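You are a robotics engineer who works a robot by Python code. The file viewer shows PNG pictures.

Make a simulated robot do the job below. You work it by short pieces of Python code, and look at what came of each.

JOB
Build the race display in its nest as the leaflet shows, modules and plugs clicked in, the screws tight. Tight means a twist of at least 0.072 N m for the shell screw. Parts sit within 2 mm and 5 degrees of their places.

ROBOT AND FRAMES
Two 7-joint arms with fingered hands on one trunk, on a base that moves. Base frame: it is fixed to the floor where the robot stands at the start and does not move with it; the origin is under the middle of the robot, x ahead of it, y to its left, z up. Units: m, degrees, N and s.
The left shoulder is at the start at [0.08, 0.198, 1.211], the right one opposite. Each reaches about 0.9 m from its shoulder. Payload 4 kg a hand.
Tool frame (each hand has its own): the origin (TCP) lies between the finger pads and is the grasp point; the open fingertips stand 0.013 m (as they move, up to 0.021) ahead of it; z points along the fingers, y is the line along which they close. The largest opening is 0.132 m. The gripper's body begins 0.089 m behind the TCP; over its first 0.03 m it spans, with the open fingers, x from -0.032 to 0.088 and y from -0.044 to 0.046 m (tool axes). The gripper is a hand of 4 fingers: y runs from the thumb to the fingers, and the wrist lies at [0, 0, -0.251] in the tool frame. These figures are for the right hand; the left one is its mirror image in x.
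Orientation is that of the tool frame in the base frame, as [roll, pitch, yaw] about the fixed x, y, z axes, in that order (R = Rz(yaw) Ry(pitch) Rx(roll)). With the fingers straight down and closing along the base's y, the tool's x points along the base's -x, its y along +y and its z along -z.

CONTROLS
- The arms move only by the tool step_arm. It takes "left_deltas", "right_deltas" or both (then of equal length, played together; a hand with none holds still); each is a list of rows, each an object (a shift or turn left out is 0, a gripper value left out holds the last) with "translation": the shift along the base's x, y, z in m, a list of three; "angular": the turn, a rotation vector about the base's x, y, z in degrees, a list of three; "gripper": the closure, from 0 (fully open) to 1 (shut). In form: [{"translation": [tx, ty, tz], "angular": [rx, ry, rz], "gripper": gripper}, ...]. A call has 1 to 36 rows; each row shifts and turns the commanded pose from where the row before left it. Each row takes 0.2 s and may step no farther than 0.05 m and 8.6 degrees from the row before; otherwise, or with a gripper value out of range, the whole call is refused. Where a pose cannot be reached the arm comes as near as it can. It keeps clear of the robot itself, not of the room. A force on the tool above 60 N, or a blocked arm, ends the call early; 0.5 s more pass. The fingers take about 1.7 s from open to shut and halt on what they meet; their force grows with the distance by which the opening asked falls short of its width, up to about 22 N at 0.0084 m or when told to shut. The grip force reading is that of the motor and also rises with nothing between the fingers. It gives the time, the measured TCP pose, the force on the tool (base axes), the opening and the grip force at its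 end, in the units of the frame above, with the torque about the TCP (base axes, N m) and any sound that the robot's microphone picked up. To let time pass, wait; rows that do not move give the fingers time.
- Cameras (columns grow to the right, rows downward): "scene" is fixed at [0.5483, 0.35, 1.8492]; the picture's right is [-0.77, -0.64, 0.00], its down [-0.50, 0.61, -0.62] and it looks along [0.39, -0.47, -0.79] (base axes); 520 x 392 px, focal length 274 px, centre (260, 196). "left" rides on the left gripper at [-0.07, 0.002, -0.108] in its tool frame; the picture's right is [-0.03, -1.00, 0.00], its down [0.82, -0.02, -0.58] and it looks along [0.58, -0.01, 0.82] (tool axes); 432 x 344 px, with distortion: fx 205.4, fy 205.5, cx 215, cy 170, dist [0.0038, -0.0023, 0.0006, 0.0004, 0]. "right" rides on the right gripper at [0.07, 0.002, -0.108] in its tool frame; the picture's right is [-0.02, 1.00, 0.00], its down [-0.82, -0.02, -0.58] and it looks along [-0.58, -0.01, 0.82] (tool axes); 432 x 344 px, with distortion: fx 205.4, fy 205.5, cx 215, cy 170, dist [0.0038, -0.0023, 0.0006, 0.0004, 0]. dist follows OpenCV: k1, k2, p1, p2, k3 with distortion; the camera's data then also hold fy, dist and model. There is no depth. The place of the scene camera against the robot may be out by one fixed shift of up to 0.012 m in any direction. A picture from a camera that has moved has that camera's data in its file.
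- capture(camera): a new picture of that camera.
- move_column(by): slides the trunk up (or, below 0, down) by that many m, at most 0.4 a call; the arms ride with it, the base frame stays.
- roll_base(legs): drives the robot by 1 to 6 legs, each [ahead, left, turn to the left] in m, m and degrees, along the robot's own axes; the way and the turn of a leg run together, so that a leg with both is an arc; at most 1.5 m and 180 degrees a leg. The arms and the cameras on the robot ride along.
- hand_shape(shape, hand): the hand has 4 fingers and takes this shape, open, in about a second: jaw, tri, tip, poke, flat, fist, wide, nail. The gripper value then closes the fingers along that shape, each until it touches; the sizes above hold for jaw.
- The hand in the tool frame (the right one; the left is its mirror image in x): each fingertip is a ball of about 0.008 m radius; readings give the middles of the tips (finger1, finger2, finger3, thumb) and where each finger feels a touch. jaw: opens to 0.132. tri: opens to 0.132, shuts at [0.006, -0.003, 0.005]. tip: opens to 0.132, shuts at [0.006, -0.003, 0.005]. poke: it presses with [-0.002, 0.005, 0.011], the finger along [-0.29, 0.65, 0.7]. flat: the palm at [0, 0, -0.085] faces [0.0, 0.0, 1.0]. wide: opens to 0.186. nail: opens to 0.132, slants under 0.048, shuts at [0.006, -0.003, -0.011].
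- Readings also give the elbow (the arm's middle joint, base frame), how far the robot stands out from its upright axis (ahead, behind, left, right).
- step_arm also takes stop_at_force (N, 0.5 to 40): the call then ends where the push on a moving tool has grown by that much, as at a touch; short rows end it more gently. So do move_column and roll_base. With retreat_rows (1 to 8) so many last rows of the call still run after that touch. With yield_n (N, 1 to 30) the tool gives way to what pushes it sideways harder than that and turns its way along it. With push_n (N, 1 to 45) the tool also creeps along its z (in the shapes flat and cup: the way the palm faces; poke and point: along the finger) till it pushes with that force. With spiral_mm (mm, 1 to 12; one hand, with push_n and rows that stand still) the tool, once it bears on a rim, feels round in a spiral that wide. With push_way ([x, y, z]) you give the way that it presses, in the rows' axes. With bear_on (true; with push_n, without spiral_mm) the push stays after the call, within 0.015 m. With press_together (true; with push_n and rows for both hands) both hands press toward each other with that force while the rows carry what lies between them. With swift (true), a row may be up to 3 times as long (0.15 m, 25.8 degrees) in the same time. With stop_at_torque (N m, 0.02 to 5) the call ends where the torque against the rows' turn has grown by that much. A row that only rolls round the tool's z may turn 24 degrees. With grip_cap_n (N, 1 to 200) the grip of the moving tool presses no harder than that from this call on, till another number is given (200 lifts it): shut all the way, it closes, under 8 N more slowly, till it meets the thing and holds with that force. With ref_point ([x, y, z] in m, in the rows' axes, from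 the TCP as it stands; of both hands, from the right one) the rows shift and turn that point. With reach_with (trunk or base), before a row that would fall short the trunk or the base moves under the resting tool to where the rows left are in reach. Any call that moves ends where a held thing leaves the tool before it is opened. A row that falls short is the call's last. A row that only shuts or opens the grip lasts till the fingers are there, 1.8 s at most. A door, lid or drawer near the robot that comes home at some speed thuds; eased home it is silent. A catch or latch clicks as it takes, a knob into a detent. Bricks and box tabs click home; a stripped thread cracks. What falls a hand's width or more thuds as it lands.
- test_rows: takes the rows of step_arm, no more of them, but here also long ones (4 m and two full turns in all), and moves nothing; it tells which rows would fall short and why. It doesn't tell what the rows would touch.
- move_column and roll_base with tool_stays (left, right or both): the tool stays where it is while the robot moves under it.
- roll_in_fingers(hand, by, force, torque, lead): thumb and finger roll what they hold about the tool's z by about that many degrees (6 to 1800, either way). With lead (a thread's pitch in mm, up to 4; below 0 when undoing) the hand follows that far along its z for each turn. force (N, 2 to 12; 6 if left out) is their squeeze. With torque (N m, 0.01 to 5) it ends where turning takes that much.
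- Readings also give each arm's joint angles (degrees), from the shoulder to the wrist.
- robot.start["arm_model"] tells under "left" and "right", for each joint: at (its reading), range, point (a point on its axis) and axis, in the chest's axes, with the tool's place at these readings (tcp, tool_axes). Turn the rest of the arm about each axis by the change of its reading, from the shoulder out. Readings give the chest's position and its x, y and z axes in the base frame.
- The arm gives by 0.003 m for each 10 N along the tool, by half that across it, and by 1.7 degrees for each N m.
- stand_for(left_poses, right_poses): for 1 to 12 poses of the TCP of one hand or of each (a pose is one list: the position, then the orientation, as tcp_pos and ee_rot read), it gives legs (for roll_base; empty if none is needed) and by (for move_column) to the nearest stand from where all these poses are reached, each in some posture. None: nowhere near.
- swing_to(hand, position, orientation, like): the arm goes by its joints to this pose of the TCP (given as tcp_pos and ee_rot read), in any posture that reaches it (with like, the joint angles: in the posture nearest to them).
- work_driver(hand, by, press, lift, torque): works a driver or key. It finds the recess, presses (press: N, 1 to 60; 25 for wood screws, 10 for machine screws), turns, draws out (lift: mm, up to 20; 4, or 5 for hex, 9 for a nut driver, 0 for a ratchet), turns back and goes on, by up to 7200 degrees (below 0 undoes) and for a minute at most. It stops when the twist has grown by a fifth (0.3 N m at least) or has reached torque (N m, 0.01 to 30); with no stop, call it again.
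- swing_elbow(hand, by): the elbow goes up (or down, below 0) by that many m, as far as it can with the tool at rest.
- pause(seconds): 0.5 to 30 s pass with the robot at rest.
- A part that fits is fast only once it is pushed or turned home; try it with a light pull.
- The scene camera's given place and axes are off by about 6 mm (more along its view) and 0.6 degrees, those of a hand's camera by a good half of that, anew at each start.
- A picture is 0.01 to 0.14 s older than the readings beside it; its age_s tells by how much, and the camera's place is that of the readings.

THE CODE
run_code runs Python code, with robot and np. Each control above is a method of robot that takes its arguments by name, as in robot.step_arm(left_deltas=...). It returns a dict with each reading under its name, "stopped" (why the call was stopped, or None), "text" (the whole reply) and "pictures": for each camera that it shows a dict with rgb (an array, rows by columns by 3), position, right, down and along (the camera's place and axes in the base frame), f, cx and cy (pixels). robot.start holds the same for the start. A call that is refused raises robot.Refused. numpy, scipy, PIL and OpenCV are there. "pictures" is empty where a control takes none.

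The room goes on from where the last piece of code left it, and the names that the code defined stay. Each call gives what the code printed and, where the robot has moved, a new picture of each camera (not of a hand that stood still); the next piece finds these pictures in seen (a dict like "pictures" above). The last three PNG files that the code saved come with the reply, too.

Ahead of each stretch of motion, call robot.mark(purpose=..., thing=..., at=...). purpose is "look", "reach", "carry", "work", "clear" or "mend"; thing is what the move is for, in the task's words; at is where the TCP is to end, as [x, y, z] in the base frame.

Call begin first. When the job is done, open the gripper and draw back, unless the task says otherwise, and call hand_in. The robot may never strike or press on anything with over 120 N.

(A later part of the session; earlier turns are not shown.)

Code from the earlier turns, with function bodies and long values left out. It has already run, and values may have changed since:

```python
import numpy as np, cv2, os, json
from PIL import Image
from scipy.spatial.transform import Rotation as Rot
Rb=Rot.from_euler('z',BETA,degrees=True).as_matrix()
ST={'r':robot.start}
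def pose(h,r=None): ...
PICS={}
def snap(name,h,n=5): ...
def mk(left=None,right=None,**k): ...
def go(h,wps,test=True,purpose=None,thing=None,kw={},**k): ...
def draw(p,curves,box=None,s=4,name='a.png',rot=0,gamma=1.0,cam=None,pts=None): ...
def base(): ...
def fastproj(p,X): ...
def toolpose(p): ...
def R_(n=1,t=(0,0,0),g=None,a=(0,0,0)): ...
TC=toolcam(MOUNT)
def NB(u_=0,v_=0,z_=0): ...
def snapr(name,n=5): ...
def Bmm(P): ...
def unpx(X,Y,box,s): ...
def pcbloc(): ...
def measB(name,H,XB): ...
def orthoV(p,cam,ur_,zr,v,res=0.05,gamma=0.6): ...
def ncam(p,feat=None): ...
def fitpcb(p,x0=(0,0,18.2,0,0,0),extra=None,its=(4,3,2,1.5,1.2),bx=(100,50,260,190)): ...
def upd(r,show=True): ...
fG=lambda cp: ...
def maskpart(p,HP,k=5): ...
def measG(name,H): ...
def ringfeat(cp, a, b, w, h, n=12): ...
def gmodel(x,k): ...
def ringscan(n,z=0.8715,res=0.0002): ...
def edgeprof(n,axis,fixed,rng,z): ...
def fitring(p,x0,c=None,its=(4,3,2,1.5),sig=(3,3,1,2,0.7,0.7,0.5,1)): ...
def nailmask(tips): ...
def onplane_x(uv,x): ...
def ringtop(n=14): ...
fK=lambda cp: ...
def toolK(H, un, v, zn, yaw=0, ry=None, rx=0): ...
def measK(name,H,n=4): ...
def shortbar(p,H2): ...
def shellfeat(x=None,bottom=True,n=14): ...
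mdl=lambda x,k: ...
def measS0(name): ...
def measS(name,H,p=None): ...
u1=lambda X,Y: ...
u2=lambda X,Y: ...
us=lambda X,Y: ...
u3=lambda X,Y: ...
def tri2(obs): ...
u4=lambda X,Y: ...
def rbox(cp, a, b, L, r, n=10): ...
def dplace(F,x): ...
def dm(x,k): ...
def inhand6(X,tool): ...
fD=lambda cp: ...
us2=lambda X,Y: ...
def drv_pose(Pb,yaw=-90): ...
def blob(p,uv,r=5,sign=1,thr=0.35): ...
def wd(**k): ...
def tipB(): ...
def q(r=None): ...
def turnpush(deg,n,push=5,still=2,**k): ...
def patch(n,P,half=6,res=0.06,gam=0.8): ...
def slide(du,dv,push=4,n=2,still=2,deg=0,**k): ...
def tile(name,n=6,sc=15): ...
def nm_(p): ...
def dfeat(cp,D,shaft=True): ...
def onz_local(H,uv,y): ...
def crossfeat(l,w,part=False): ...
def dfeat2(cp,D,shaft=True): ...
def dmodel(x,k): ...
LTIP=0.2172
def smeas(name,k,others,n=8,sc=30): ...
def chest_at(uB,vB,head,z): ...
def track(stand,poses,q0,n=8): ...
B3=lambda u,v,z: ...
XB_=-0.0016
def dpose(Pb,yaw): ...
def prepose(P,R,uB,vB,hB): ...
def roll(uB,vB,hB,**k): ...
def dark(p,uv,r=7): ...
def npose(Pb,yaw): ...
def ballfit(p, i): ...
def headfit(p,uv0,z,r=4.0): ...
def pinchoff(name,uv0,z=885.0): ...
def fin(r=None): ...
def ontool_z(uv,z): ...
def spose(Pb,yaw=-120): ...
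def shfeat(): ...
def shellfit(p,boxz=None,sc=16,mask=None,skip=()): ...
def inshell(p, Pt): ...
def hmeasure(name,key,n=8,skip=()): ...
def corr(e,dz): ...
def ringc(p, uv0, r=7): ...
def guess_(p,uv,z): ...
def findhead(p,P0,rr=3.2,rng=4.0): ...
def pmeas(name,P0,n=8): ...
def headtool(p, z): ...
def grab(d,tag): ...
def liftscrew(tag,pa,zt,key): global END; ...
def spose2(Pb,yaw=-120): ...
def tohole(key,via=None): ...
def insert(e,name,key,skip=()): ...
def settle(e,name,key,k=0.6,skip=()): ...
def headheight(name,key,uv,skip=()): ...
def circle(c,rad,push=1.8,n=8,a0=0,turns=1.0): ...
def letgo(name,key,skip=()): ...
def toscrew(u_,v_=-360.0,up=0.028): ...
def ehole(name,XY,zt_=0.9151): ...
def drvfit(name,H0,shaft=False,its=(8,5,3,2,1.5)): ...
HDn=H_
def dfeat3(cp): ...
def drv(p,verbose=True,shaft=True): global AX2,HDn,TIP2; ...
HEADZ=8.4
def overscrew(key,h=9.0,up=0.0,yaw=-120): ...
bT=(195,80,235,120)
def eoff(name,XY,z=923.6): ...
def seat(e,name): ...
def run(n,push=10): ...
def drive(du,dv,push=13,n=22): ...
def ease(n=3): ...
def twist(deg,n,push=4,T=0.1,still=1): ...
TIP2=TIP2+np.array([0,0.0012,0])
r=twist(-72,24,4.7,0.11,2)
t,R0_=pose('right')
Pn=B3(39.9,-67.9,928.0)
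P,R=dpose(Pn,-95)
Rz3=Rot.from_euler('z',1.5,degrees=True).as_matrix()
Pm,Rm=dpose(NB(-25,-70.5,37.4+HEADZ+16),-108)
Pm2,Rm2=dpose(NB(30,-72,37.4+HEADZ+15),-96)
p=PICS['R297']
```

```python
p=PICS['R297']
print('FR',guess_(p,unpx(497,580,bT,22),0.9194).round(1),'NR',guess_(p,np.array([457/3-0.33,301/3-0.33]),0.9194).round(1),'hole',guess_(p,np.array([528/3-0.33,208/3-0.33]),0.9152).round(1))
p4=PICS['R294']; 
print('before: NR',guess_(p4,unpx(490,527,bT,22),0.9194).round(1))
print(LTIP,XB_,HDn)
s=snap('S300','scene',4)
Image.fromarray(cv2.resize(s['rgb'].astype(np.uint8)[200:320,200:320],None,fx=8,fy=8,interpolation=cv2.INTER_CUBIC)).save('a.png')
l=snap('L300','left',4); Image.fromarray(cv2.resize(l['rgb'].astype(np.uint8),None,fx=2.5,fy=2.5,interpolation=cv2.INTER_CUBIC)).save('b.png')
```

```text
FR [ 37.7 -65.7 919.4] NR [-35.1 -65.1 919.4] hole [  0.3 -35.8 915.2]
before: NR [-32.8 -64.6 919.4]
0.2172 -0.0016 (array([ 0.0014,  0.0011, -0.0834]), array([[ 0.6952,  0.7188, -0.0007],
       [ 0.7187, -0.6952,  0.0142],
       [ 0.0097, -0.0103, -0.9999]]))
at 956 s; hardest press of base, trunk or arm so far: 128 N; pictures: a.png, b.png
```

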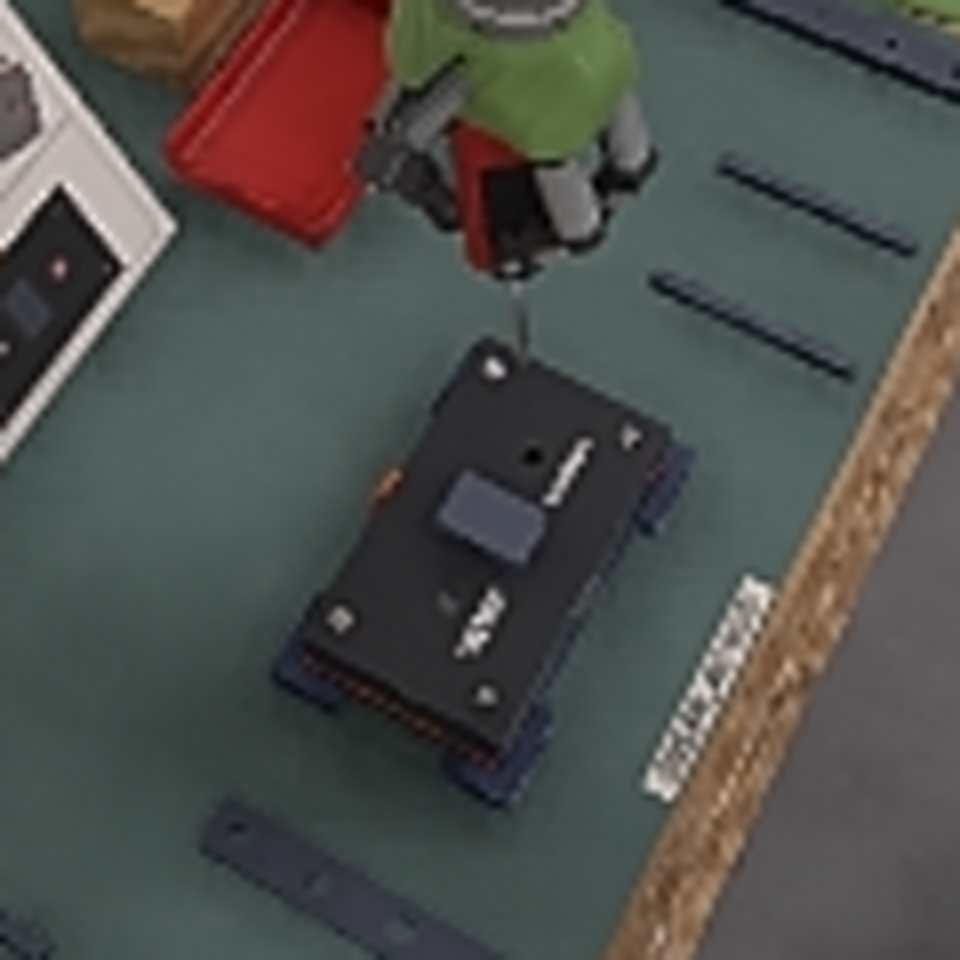

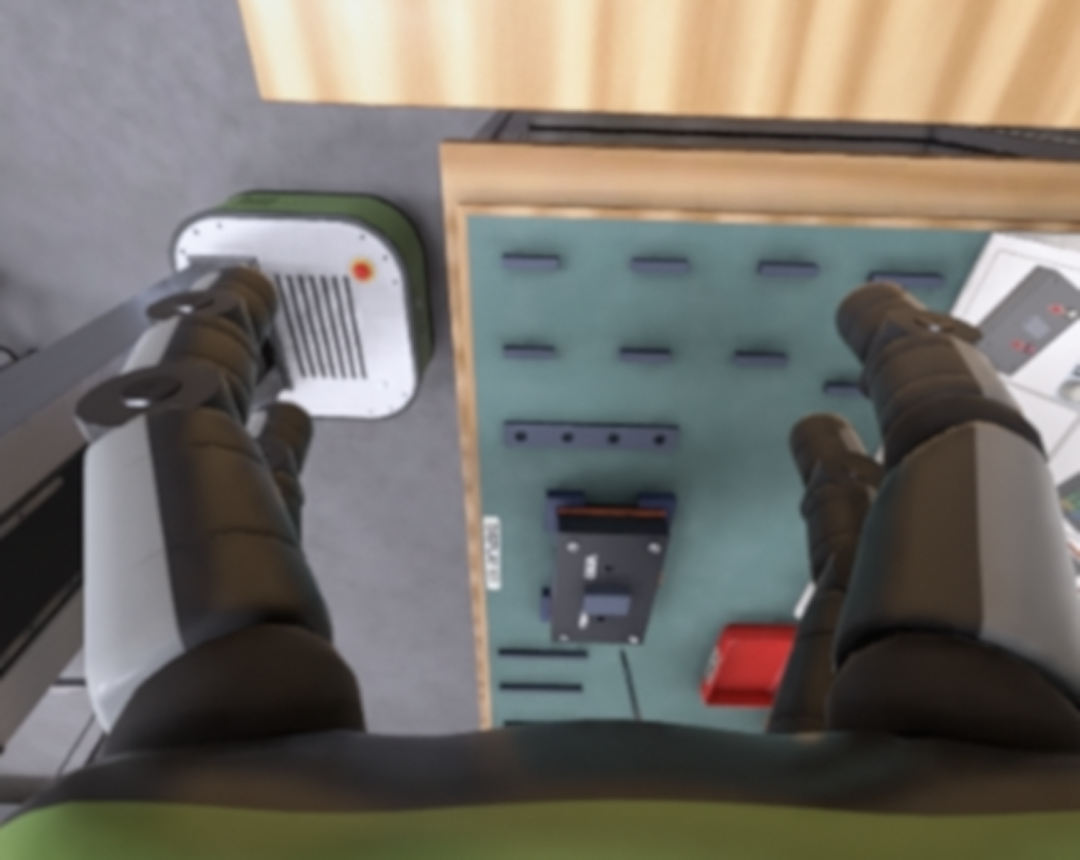

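```python
a=PICS['L279']; b=PICS['L300']
print(a['position'],b['position'])
def cr(p,box,s): return cv2.resize(np.clip(p['rgb'],0,255).astype(np.uint8)[box[1]:box[3],box[0]:box[2]],None,fx=s,fy=s,interpolation=cv2.INTER_CUBIC)
Image.fromarray(np.hstack([cr(a,(205,185,285,275),8),cr(b,(205,185,285,275),8)])).save('a.png')
a=PICS['S231']; b=PICS['S300']
Image.fromarray(np.hstack([cr(a,(225,232,295,308),9),cr(b,(225,232,295,308),9)])).save('b.png')
HD_save=(HDn[0].copy(),HDn[1].copy()); TIP_save=TIP2.copy()
# initial guess: tilt about tool x by ~ 6 deg about pinch and slide
best=None
p=PICS['R297']
for sl in (0.003,0.006,0.009):
  for tw in (-8,0,8):
    Q=Rot.from_rotvec(np.radians([5.3,0,0])).as_matrix()@Rot.from_rotvec(np.radians([0,0,tw])).as_matrix(); piv=np.array([0,0,0.005])
    HDn=(Q@(HD_save[0]-piv)+piv+[0,-0.002,sl],Q@HD_save[1])
    F_,o=drv(p); print('      n',o[2].sum())
    if best is None or o[2].sum()>best[0]: best=(o[2].sum(),HDn,TIP2.copy(),F_)
_,HDn,TIP2,F_=best
Image.fromarray(draw(p,[fastproj(TC,F_[0]),fastproj(TC,TIP2[None])],(120,70,330,330),4,None,1,1)).save('c.png')
```

```text
[0.6612 0.4405 1.2315] [0.6633 0.4409 1.231 ]
   in hand: top [  1.3   7.6 -80.2] tip [ -1.5 -15.6 135.8] twist 45.3
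      n 54
   in hand: top [  2.    6.4 -82.6] tip [ -0.3 -15.8 133.5] twist 42.5
      n 71
   in hand: top [  1.6   8.  -79.4] tip [  2.5 -16.6 136.4] twist 35.3
      n 47
   in hand: top [  2.5   7.1 -77.5] tip [ -0.3 -16.4 138.4] twist 51.7
      n 33
   in hand: top [  2.5   5.6 -76.3] tip [ -3.3 -15.8 139.8] twist 42.7
      n 56
   in hand: top [  0.4   8.1 -77.4] tip [  1.  -15.7 138.4] twist 36.0
      n 51
   in hand: top [  5.    5.4 -74.5] tip [ -6.2 -15.7 141.5] twist 49.9
      n 41
   in hand: top [ -0.3   6.3 -73. ] tip [ -4.3 -15.8 143. ] twist 44.4
      n 52
   in hand: top [  0.5   7.7 -74.5] tip [  0.7 -15.7 141.4] twist 36.0
      n 55
at 956 s; hardest press of base, trunk or arm so far: 128 N; pictures: a.png, b.png, c.png
```

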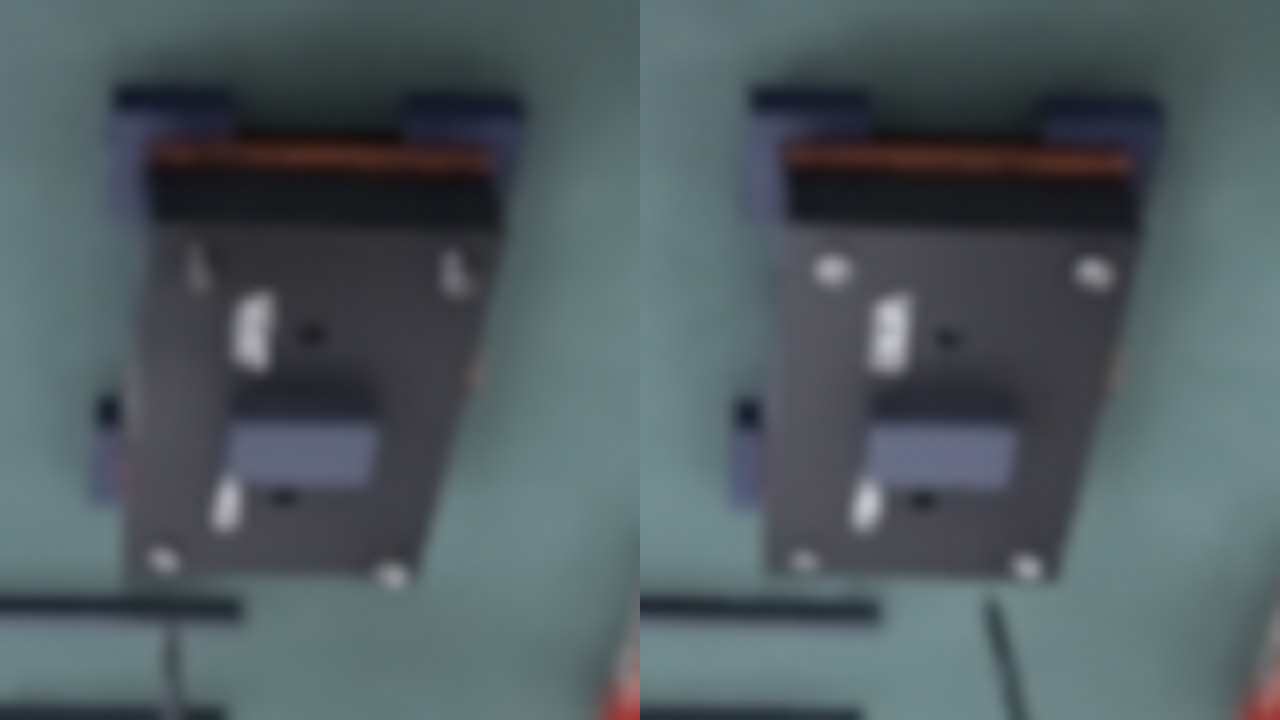

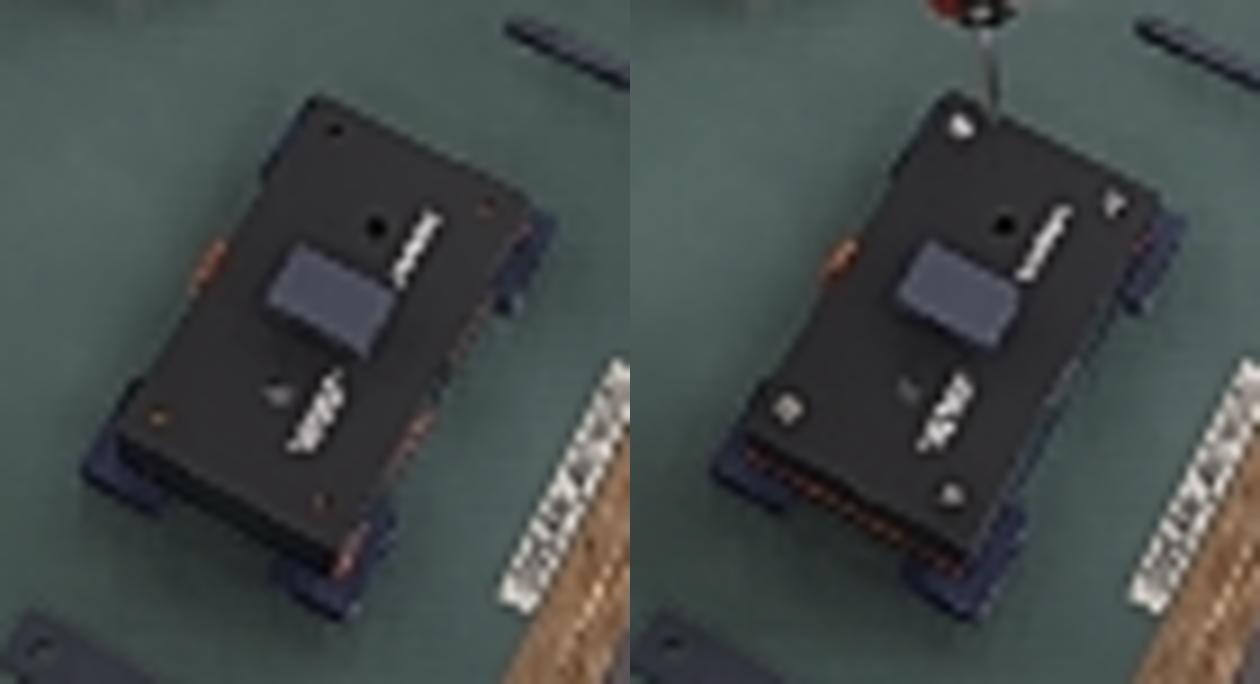

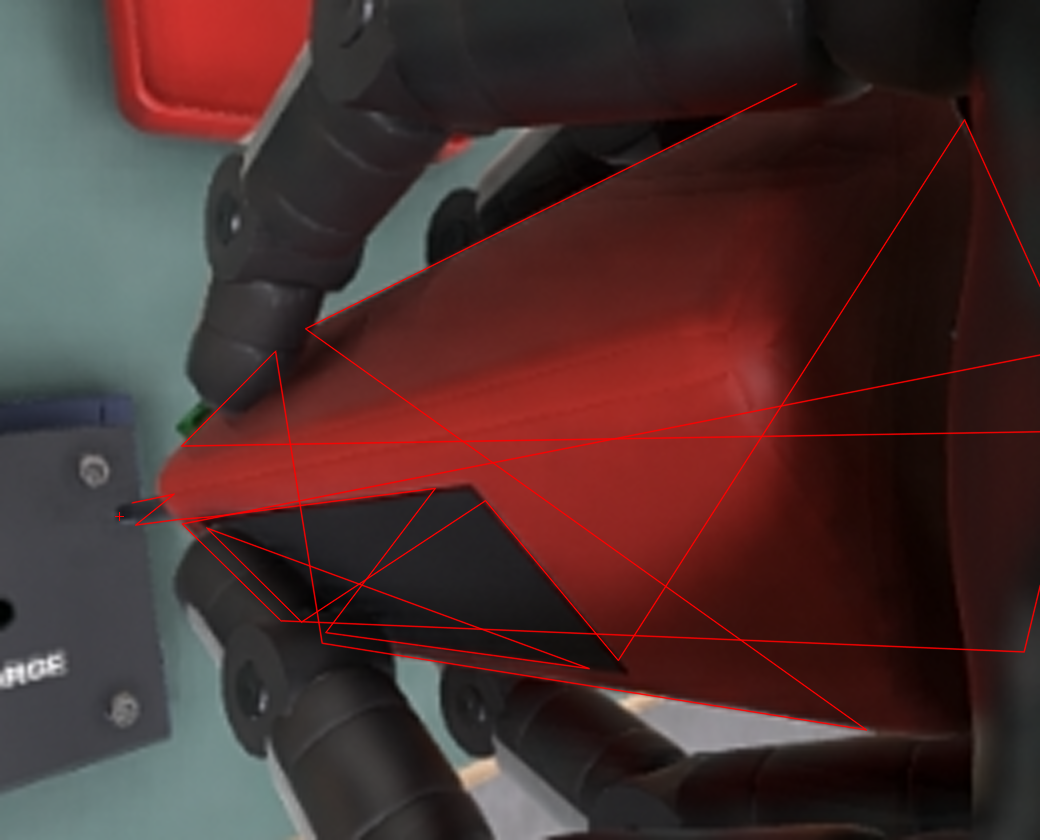

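```python
print(TIP2,tipB())
t,R0_=pose('right')
P,R=dpose(B3(40.5,-67.5,929.5),-95)
Pm,Rm=dpose(B3(34,-68.5,933),-95); Rm=Rot.from_matrix([R0_,R]).mean().as_matrix(); Pm=B3(32,-69,933.5)-Rm@TIP2
go('right',[(Pm,Rm),(P,R)],purpose='mend',thing='driver',vmax=0.04)
q()
p=snapr('R298',4); F_,o=drv(p); bT=(185,80,225,120); Image.fromarray(draw(p,[fastproj(TC,TIP2[None])],bT,22,None,2,0.6)).save('a.png')
```

```text
[-0.0003 -0.0158  0.1335] [ 20.5587 -68.7594 929.8084]
right B [ 0.0412 -0.0669  1.0648] yaw,tx,ty [-95.2   0.   -8.6] F [0.9, 0.5, -2.5] T [0.02, -0.01, 0.02] open 0.0225 grip 21.7 q [-19.4, 9.3, 74.8, 25.6, 42.0, -126.6, 68.2]
  > right_touch: [[0.0147, 0.0121, 0.0036], [-0.0151, 0.013, 0.0036], [-0.0147, -0.0178, 0.007], [0.0182, -0.0136, 0.0037]]
  > right joints allow a turn about the tool's z of: [110.0, -260.0]
  > hardest press of base, trunk or arm so far: 128 N
  > stops so far: 3
tip [ 45.6 -65.7 930.5] ang [-95.2   0.   -8.6] F [0.9, 0.5, -2.5] None T [0.02, -0.01, 0.02] | None None
   in hand: top [  1.9   6.2 -82.5] tip [ -0.1 -15.7 133.6] twist 42.6
at 957 s; hardest press of base, trunk or arm so far: 128 N; pictures: scene, right, a.png
```

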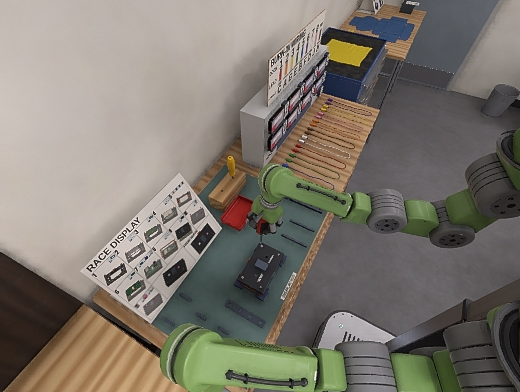

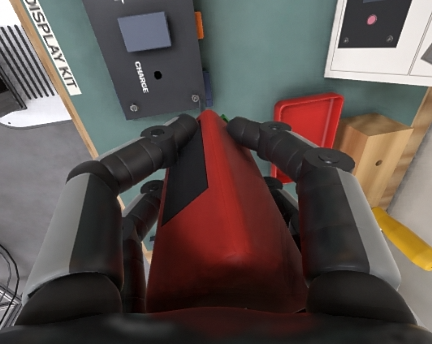

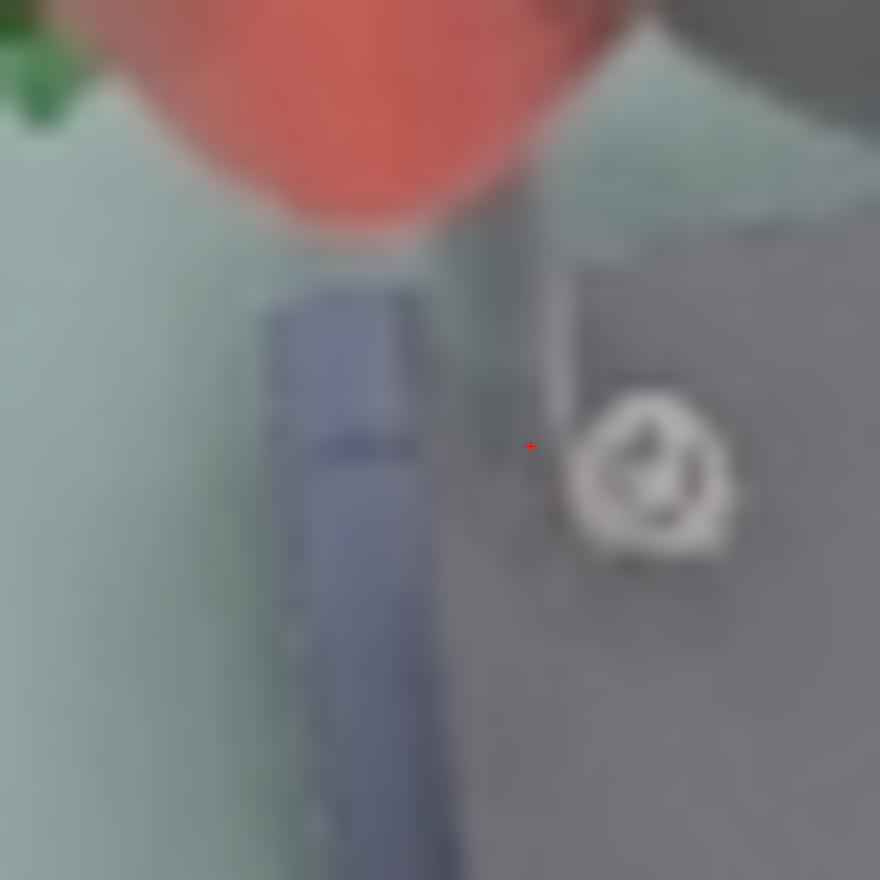

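```python
r=upd(robot.pause(seconds=0.5)); q()
e=eoff('R298',(652,472),919.4)
t,R0_=pose('right')
tipnow=t+R0_@TIP2
Pn=tipnow-Rb@np.array([e[0],e[1],e[2]-8.0])/1000
P,R=dpose(Pn,-95.2)
go('right',[(P,R)],purpose='reach',thing='shell screw',vmax=0.03)
r=upd(robot.pause(seconds=0.5)); q()
p=snapr('R299',4); Image.fromarray(draw(p,[fastproj(TC,TIP2[None])],bT,22,None,2,0.6)).save('a.png')
```

```text
tip [ 45.6 -65.3 930.6] ang [-95.2   0.   -8.6] F [0.4, 0.2, -3.1] [0.38, -0.01, -3.24] T [0.0, 0.03, 0.01] | None None
   head [ 40.4 -66.6 919.4] tip rel. [ 5.74  0.6  10.75]
right B [ 0.0422 -0.0676  1.0595] yaw,tx,ty [-95.2  -0.1  -5.5] F [0.1, 0.3, -3.5] T [0.02, 0.0, -0.01] open 0.0225 grip 22.3 q [-18.7, 13.6, 72.6, 21.6, 44.2, -128.3, 69.0]
  > right_touch: [[0.0153, 0.0111, 0.0036], [-0.0149, 0.0129, 0.0045], [-0.0154, -0.018, 0.0066], [0.0173, -0.0137, 0.0044]]
  > right joints allow a turn about the tool's z of: [110.0, -260.0]
  > hardest press of base, trunk or arm so far: 128 N
  > stops so far: 3
tip [ 39.7 -66.3 925.2] ang [-95.2  -0.   -5.5] F [-0.8, -0.7, -4.3] [0.04, 0.03, -3.02] T [0.0, -0.03, 0.0] | None None
at 959 s; hardest press of base, trunk or arm so far: 128 N; pictures: scene, right, a.png
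```

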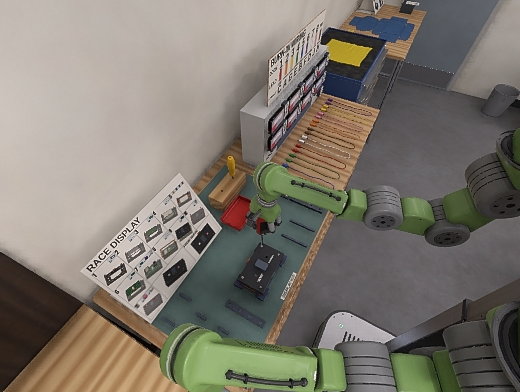

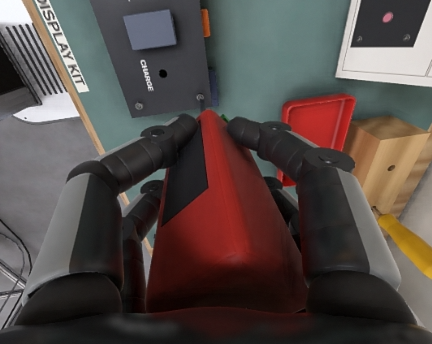

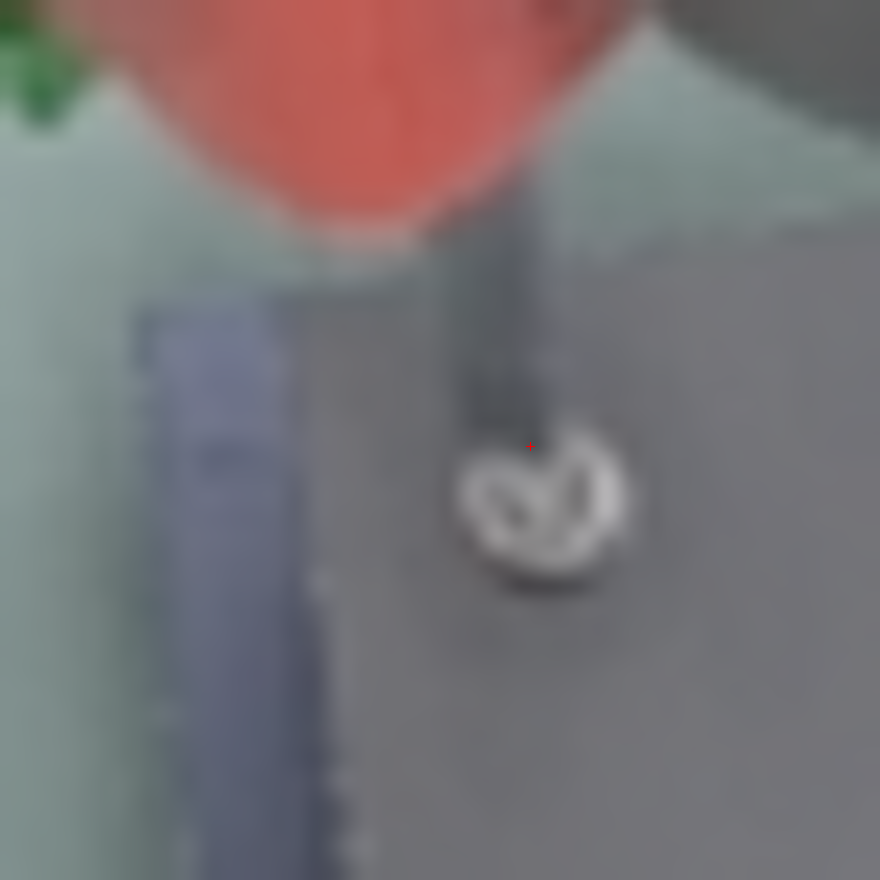

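```python
TIP2=TIP2+np.array([0,0.0005,0])
e=eoff('R299',(545,500),919.4)
robot.mark(purpose='work',thing='shell screw',at=[float(x) for x in pose('right')[0]+np.array([0,0,-0.005])])
corr(e+[0.2,0,0],-1.5)
r=upd(robot.step_arm(right_deltas=R_(7),push_n=3.5,push_way=[0,0,-1])); q()
p=snapr('R300',4); Image.fromarray(draw(p,[fastproj(TC,TIP2[None])],bT,22,None,2,0.6)).save('a.png')
```

```text
head [ 40.3 -65.4 919.4] tip rel. [ 0.83 -0.89  7.43]
tip [ 37.4 -64.6 920.2] ang [-95.2  -0.   -5.6] F [0.0, 0.6, 1.9] [0.11, 0.06, -0.87] T [0.03, -0.04, -0.03] | None None
at 961 s; hardest press of base, trunk or arm so far: 128 N; pictures: scene, right, a.png
```

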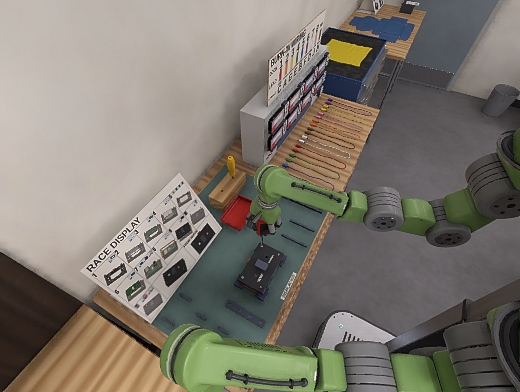

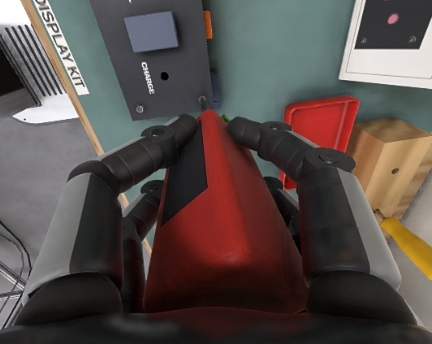

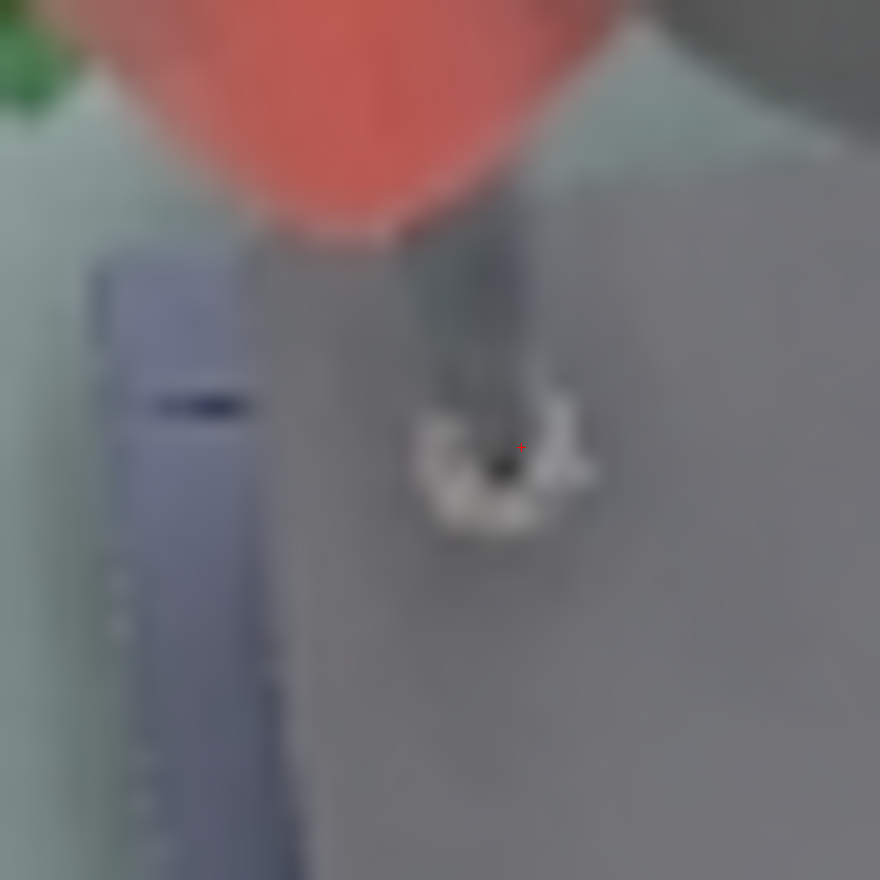

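```python
TIP2=TIP2+np.array([0,0.0011,0])
def twist2(deg,n,push=4,T=0.1,still=1):
    t,R=pose('right'); rows=R_(n,a=(0,0,deg/n))+R_(still)
    r=upd(robot.step_arm(right_deltas=rows,push_n=push,push_way=[0,0,-1],ref_point=[float(x) for x in R@TIP2],stop_at_torque=T)); q(r); return r
r=twist2(-45,15,4.7,0.11,2); print(r['stopped'], r['right_wrist_torque'], r['right_joint angles'])
p=snapr('R301',4); Image.fromarray(draw(p,[fastproj(TC,TIP2[None])],bT,22,None,2,0.6)).save('a.png')
```

```text
tip [ 40.4 -64.6 920.8] ang [-139.8   -4.    -4.3] F [1.1, 0.8, 0.2] [0.7, 0.55, 1.41] T [0.09, -0.06, -0.04] | None None
None [0.09, -0.06, -0.04] [-20.5, 16.6, 75.7, 10.5, 38.2, -124.4, 112.6]
at 965 s; hardest press of base, trunk or arm so far: 128 N; pictures: scene, right, a.png
```

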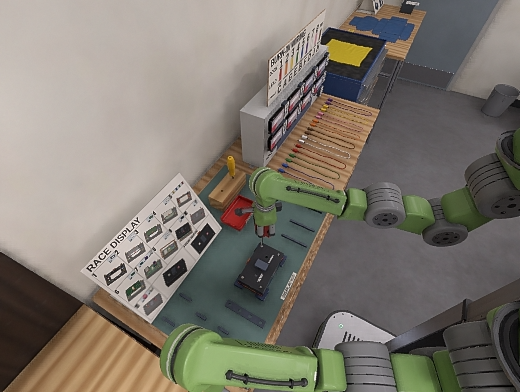

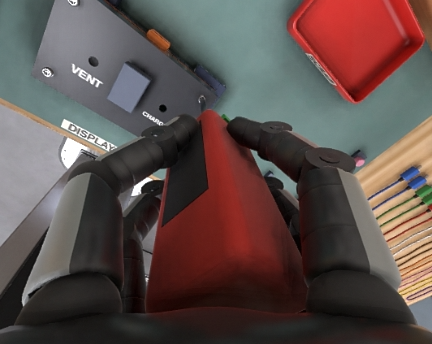

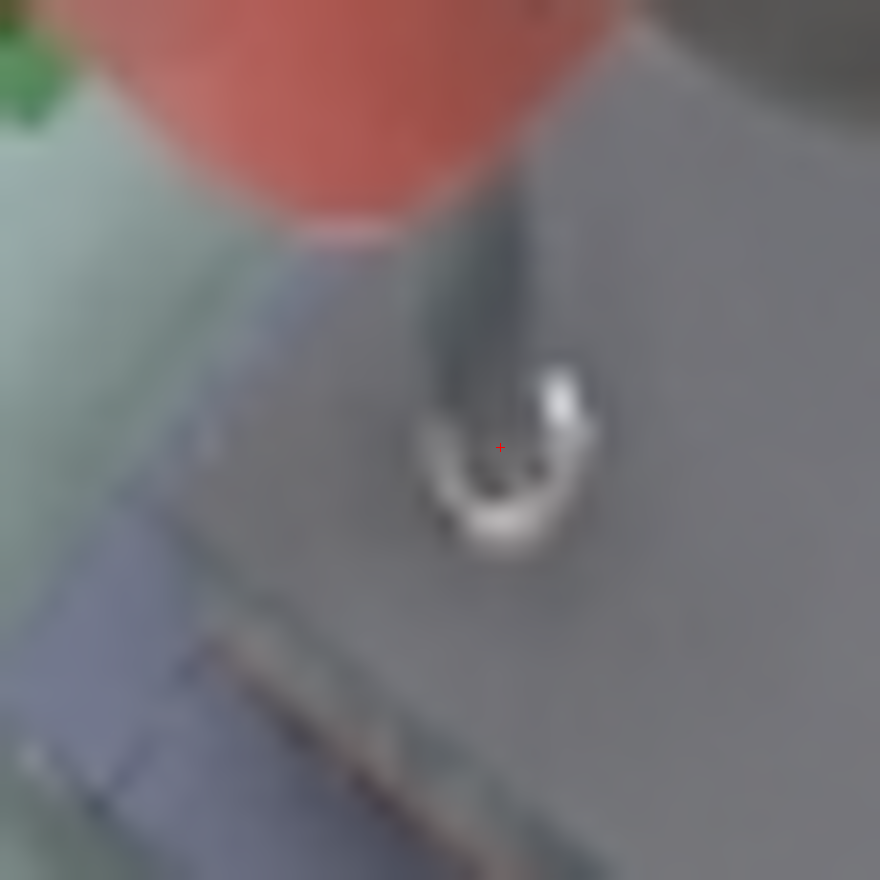

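```python
r=twist2(-48,16,4.7,0.11,2); print(r['stopped'], r['right_wrist_torque'], r['right_joint angles'])
p=snapr('R302',4); Image.fromarray(draw(p,[fastproj(TC,TIP2[None])],bT,22,None,2,0.6)).save('a.png')
```

```text
STOPPED: stopped in row 15 (right hand): the torque grew by the amount asked; the commanded pose is now the measured one
tip [ 41.6 -65.5 920.5] ang [179.7  -5.9  -0.7] F [-0.4, -0.8, -2.1] None T [-0.03, -0.05, 0.14] | stopped in row 15 (right hand): the torque grew by the amount asked; the commanded pose is now the measured one None
stopped in row 15 (right hand): the torque grew by the amount asked; the commanded pose is now the measured one [-0.03, -0.05, 0.14] [-21.0, 24.0, 73.1, 1.6, 37.6, -124.3, 153.5]
at 969 s; hardest press of base, trunk or arm so far: 128 N; pictures: scene, right, a.png
```

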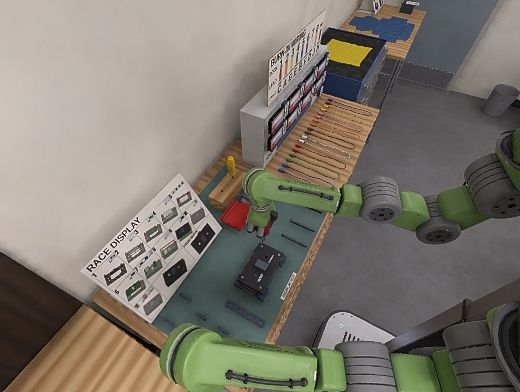

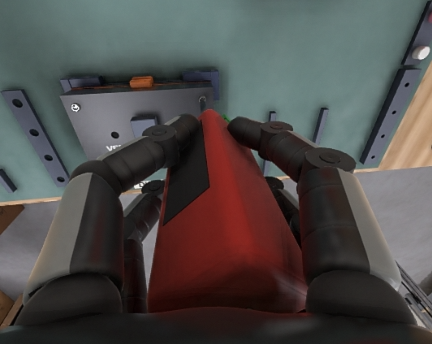

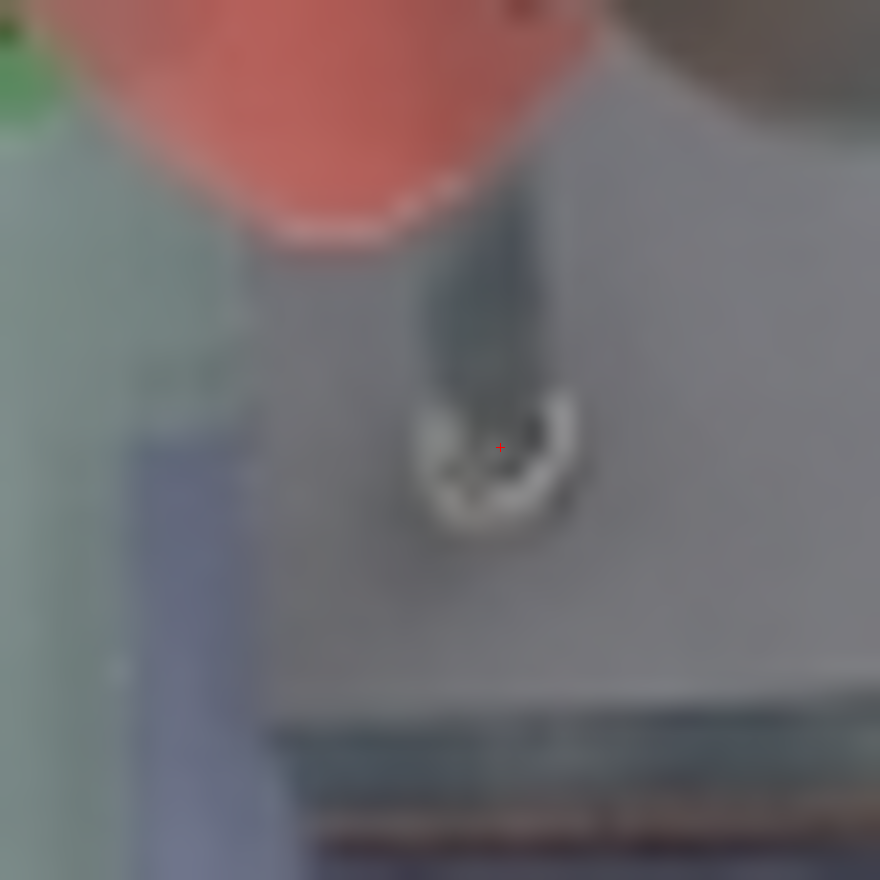

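```python
t,R=pose('right')
robot.mark(purpose='clear',thing='shell screw',at=[float(x) for x in t+[0,0,0.022]])
rows=R_(3,a=(0,0,1.8))+R_(1)+R_(3,[0,0,0.0015])+R_(3,[0,0,0.006])
r=upd(robot.step_arm(right_deltas=rows,ref_point=[float(x) for x in R@TIP2])); q()
p=snapr('R303',4); F_,o=drv(p)
base()
```

```text
tip [ 41.1 -64.6 941.8] ang [-175.4   -5.8   -1.3] F [0.2, 0.4, -3.5] None T [0.01, -0.02, 0.03] | None None
   in hand: top [  2.3   7.  -82.3] tip [ -0.8 -14.9 133.8] twist 42.3
base B [-0.5526 -0.031 ] head -0.6 R shoulder [-0.4694 -0.2287  1.3912]
at 971 s; hardest press of base, trunk or arm so far: 128 N; pictures: scene, right
```

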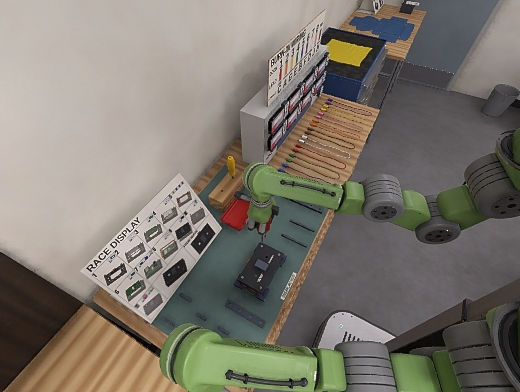

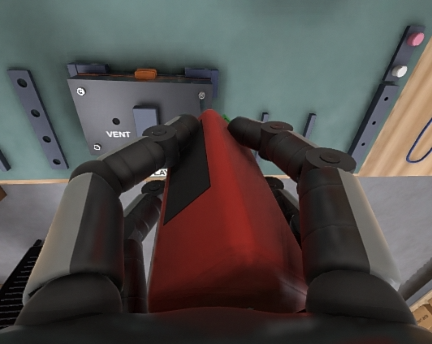

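```python
P,R=dpose(B3(307.6,-204.3,968),-135); P2,R2=dpose(B3(307.6,-204.3,878),-135)
P0,R0p=prepose(P,R,-0.435,-0.075,15)
print(Bmm(P),Bmm(P0),Bmm(P0+R0p@TIP2))
q0=ST['r']['right_joint angles']; print(q0)
o=track((-0.5526,-0.031,-0.6,1.391),[(P0,R0p)],q0)
o=track((-0.435,-0.075,15,1.391),[(P,R),(P2,R2),(P2+[0,0,0.118],R2)],o[-1])
print(robot.test_rows(**mk(right=[(P0,R0p)]))['text'])
print(Bmm(pose('left')[0]))
```

```text
[ 307.7543 -206.0148 1102.5864] [ 127.5564 -356.9212 1102.5864] [ 127.8689 -355.2281  968.    ]
[-21.0, 24.5, 75.5, 1.2, 39.4, -127.5, 150.4]
   [ 128. -357. 1103.] err 0.0 q [  10.   47.   45.   12.   39. -123.   92.] rule -0.021 dist 0.596
   [ 308. -206. 1103.] err 0.0 q [  10.   47.   45.   12.   39. -123.   92.] rule -0.021 dist 0.596
   [ 308. -206. 1013.] err 0.0 q [  10.   44.   35.   16.   32. -110.   86.] rule -0.020 dist 0.609
   [ 308. -206. 1131.] err 0.0 q [  10.   49.   46.   10.   40. -126.   94.] rule -0.022 dist 0.595
every row is in reach
right fingertips at the last pose, as now bent (base frame): [[1.029, -0.297, 1.099], [1.002, -0.321, 1.1], [0.978, -0.293, 1.096], [1.012, -0.271, 1.097]]
[ -65.87    362.3602 1123.2   ]
at 971 s; hardest press of base, trunk or arm so far: 128 N; pictures: scene
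```

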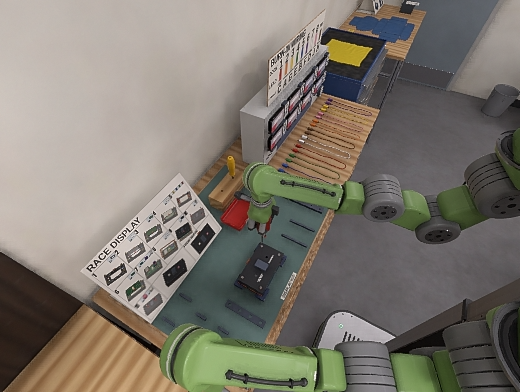

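```python
P,R=dpose(B3(300,-194,968),-135)
P0,R0p=prepose(P,R,-0.435,-0.075,15)
t,Rn=pose('right')
robot.mark(purpose='carry',thing='driver',at=[float(x) for x in P])
go('right',[(t+0.15*(P0-t)+[0,0,0.02],Rot.from_matrix([Rn,Rn,Rn,R0p]).mean().as_matrix()),(P0,R0p)])
roll(-0.435,-0.075,15); q()
p=snapr('R304',4); F_,o=drv(p)
Image.fromarray(draw(p,[fastproj(TC,TIP2[None])],(160,50,250,130),11,None,2,0.8)).save('a.png')
```

```text
right B [ 0.1247 -0.3478  1.1003] yaw,tx,ty [-150.3   -4.1   -3. ] F [0.1, 0.0, -4.0] T [0.0, -0.05, 0.0] open 0.0209 grip 22.2 q [9.4, 42.9, 51.9, 8.3, 38.9, -123.0, 92.6]
  > right_touch: [[0.0148, 0.0114, 0.0057], [-0.014, 0.0142, 0.0042], [-0.015, -0.0168, 0.0068], [0.0174, -0.0126, 0.0043]]
  > right joints allow a turn about the tool's z of: [80.0, -280.0]
  > hardest press of base, trunk or arm so far: 128 N
  > stops so far: 3
base B [-0.4303 -0.0781] head 15.2 R shoulder [-0.3015 -0.2447  1.3912]
right B [ 0.3013 -0.2019  1.1013] yaw,tx,ty [-134.8   -3.3   -4.5] F [0.0, 0.6, -3.4] T [-0.03, -0.01, 0.01] open 0.0209 grip 22.0 q [9.4, 41.8, 53.2, 8.6, 39.0, -123.2, 92.7]
tip [ 300.6 -199.7  966.7] ang [-134.8   -3.3   -4.5] F [0.0, 0.6, -3.4] None T [-0.03, -0.01, 0.01] | None None
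   in hand: top [  2.4   7.1 -82.4] tip [ -0.6 -14.5 133.7] twist 42.3
at 976 s; hardest press of base, trunk or arm so far: 128 N; pictures: scene, right, left, a.png
```

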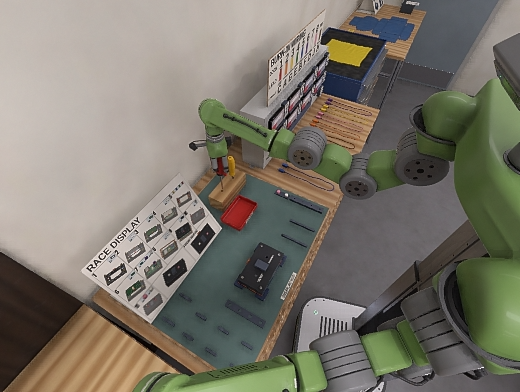

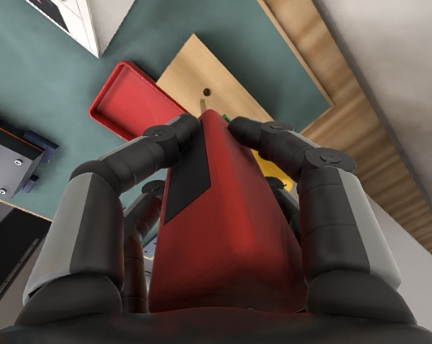

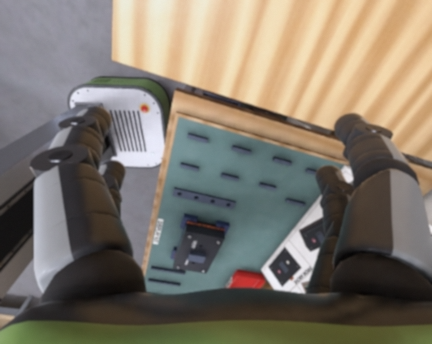

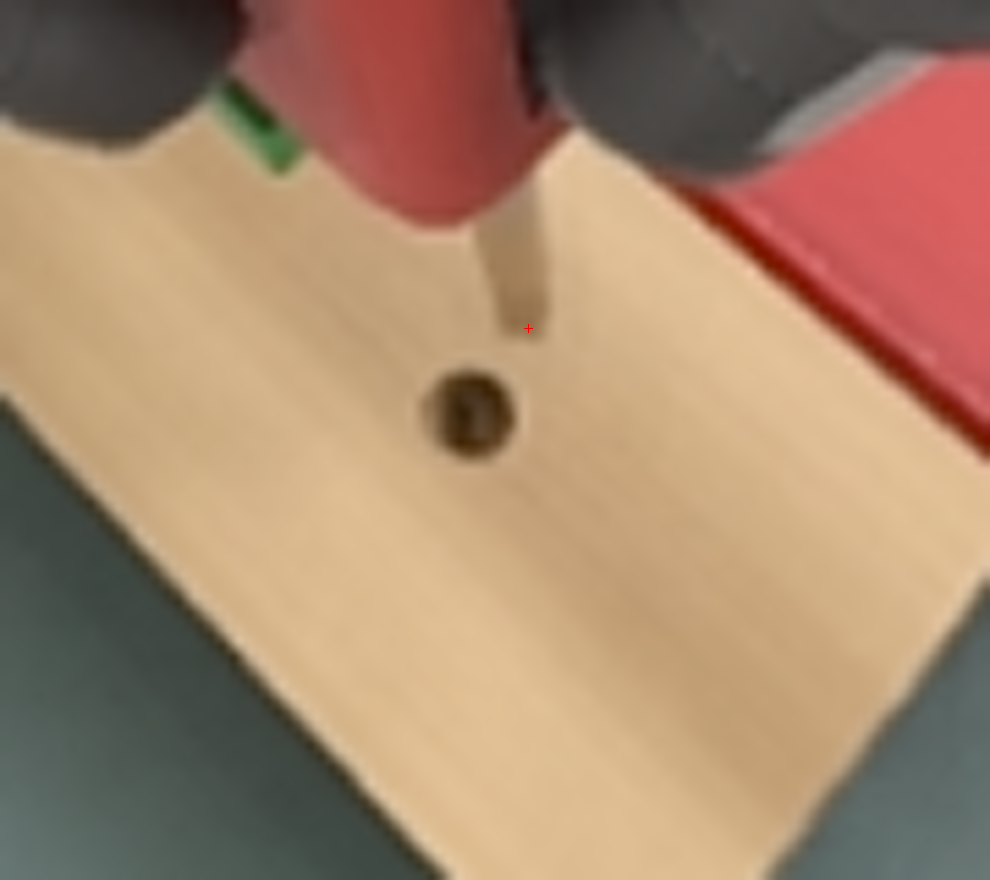

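```python
p=PICS['R304']; bx=(160,50,250,130)
h=guess_(p,unpx(470,414,bx,11),0.9387); t,R=toolpose(p); tp=Bmm(t+R@TIP2); print(h,tp)
e=tp-h
tn,Rn=pose('right'); Pn=tn+Rn@TIP2-Rb@np.array([e[0],e[1],e[2]-9])/1000
P,R=dpose(Pn,-135)
go('right',[(P+[0,0,0.006],R),(P,R)],vmax=0.05); q()
p=snapr('R305',4)
Image.fromarray(draw(p,[fastproj(TC,TIP2[None])],bT,22,None,2,0.8)).save('a.png')
```

```text
[ 308.2515 -204.7472  938.7   ] [ 301.5659 -200.0067  967.5346]
right B [ 0.3047 -0.2067  1.0832] yaw,tx,ty [-134.8   -3.2   -4.4] F [-0.3, -0.1, -3.6] T [-0.03, -0.01, 0.02] open 0.0209 grip 21.9 q [9.8, 42.9, 48.8, 9.6, 37.1, -119.8, 90.4]
  > right_touch: [[0.0152, 0.0131, 0.0052], [-0.015, 0.0141, 0.0045], [-0.0148, -0.0171, 0.0073], [0.0178, -0.0123, 0.0039]]
  > right joints allow a turn about the tool's z of: [80.0, -270.0]
  > hardest press of base, trunk or arm so far: 128 N
  > stops so far: 3
tip [ 304.3 -204.5  948.7] ang [-134.8   -3.2   -4.4] F [-0.3, -0.1, -3.6] None T [-0.03, -0.01, 0.02] | None None
at 977 s; hardest press of base, trunk or arm so far: 128 N; pictures: scene, right, a.png
```

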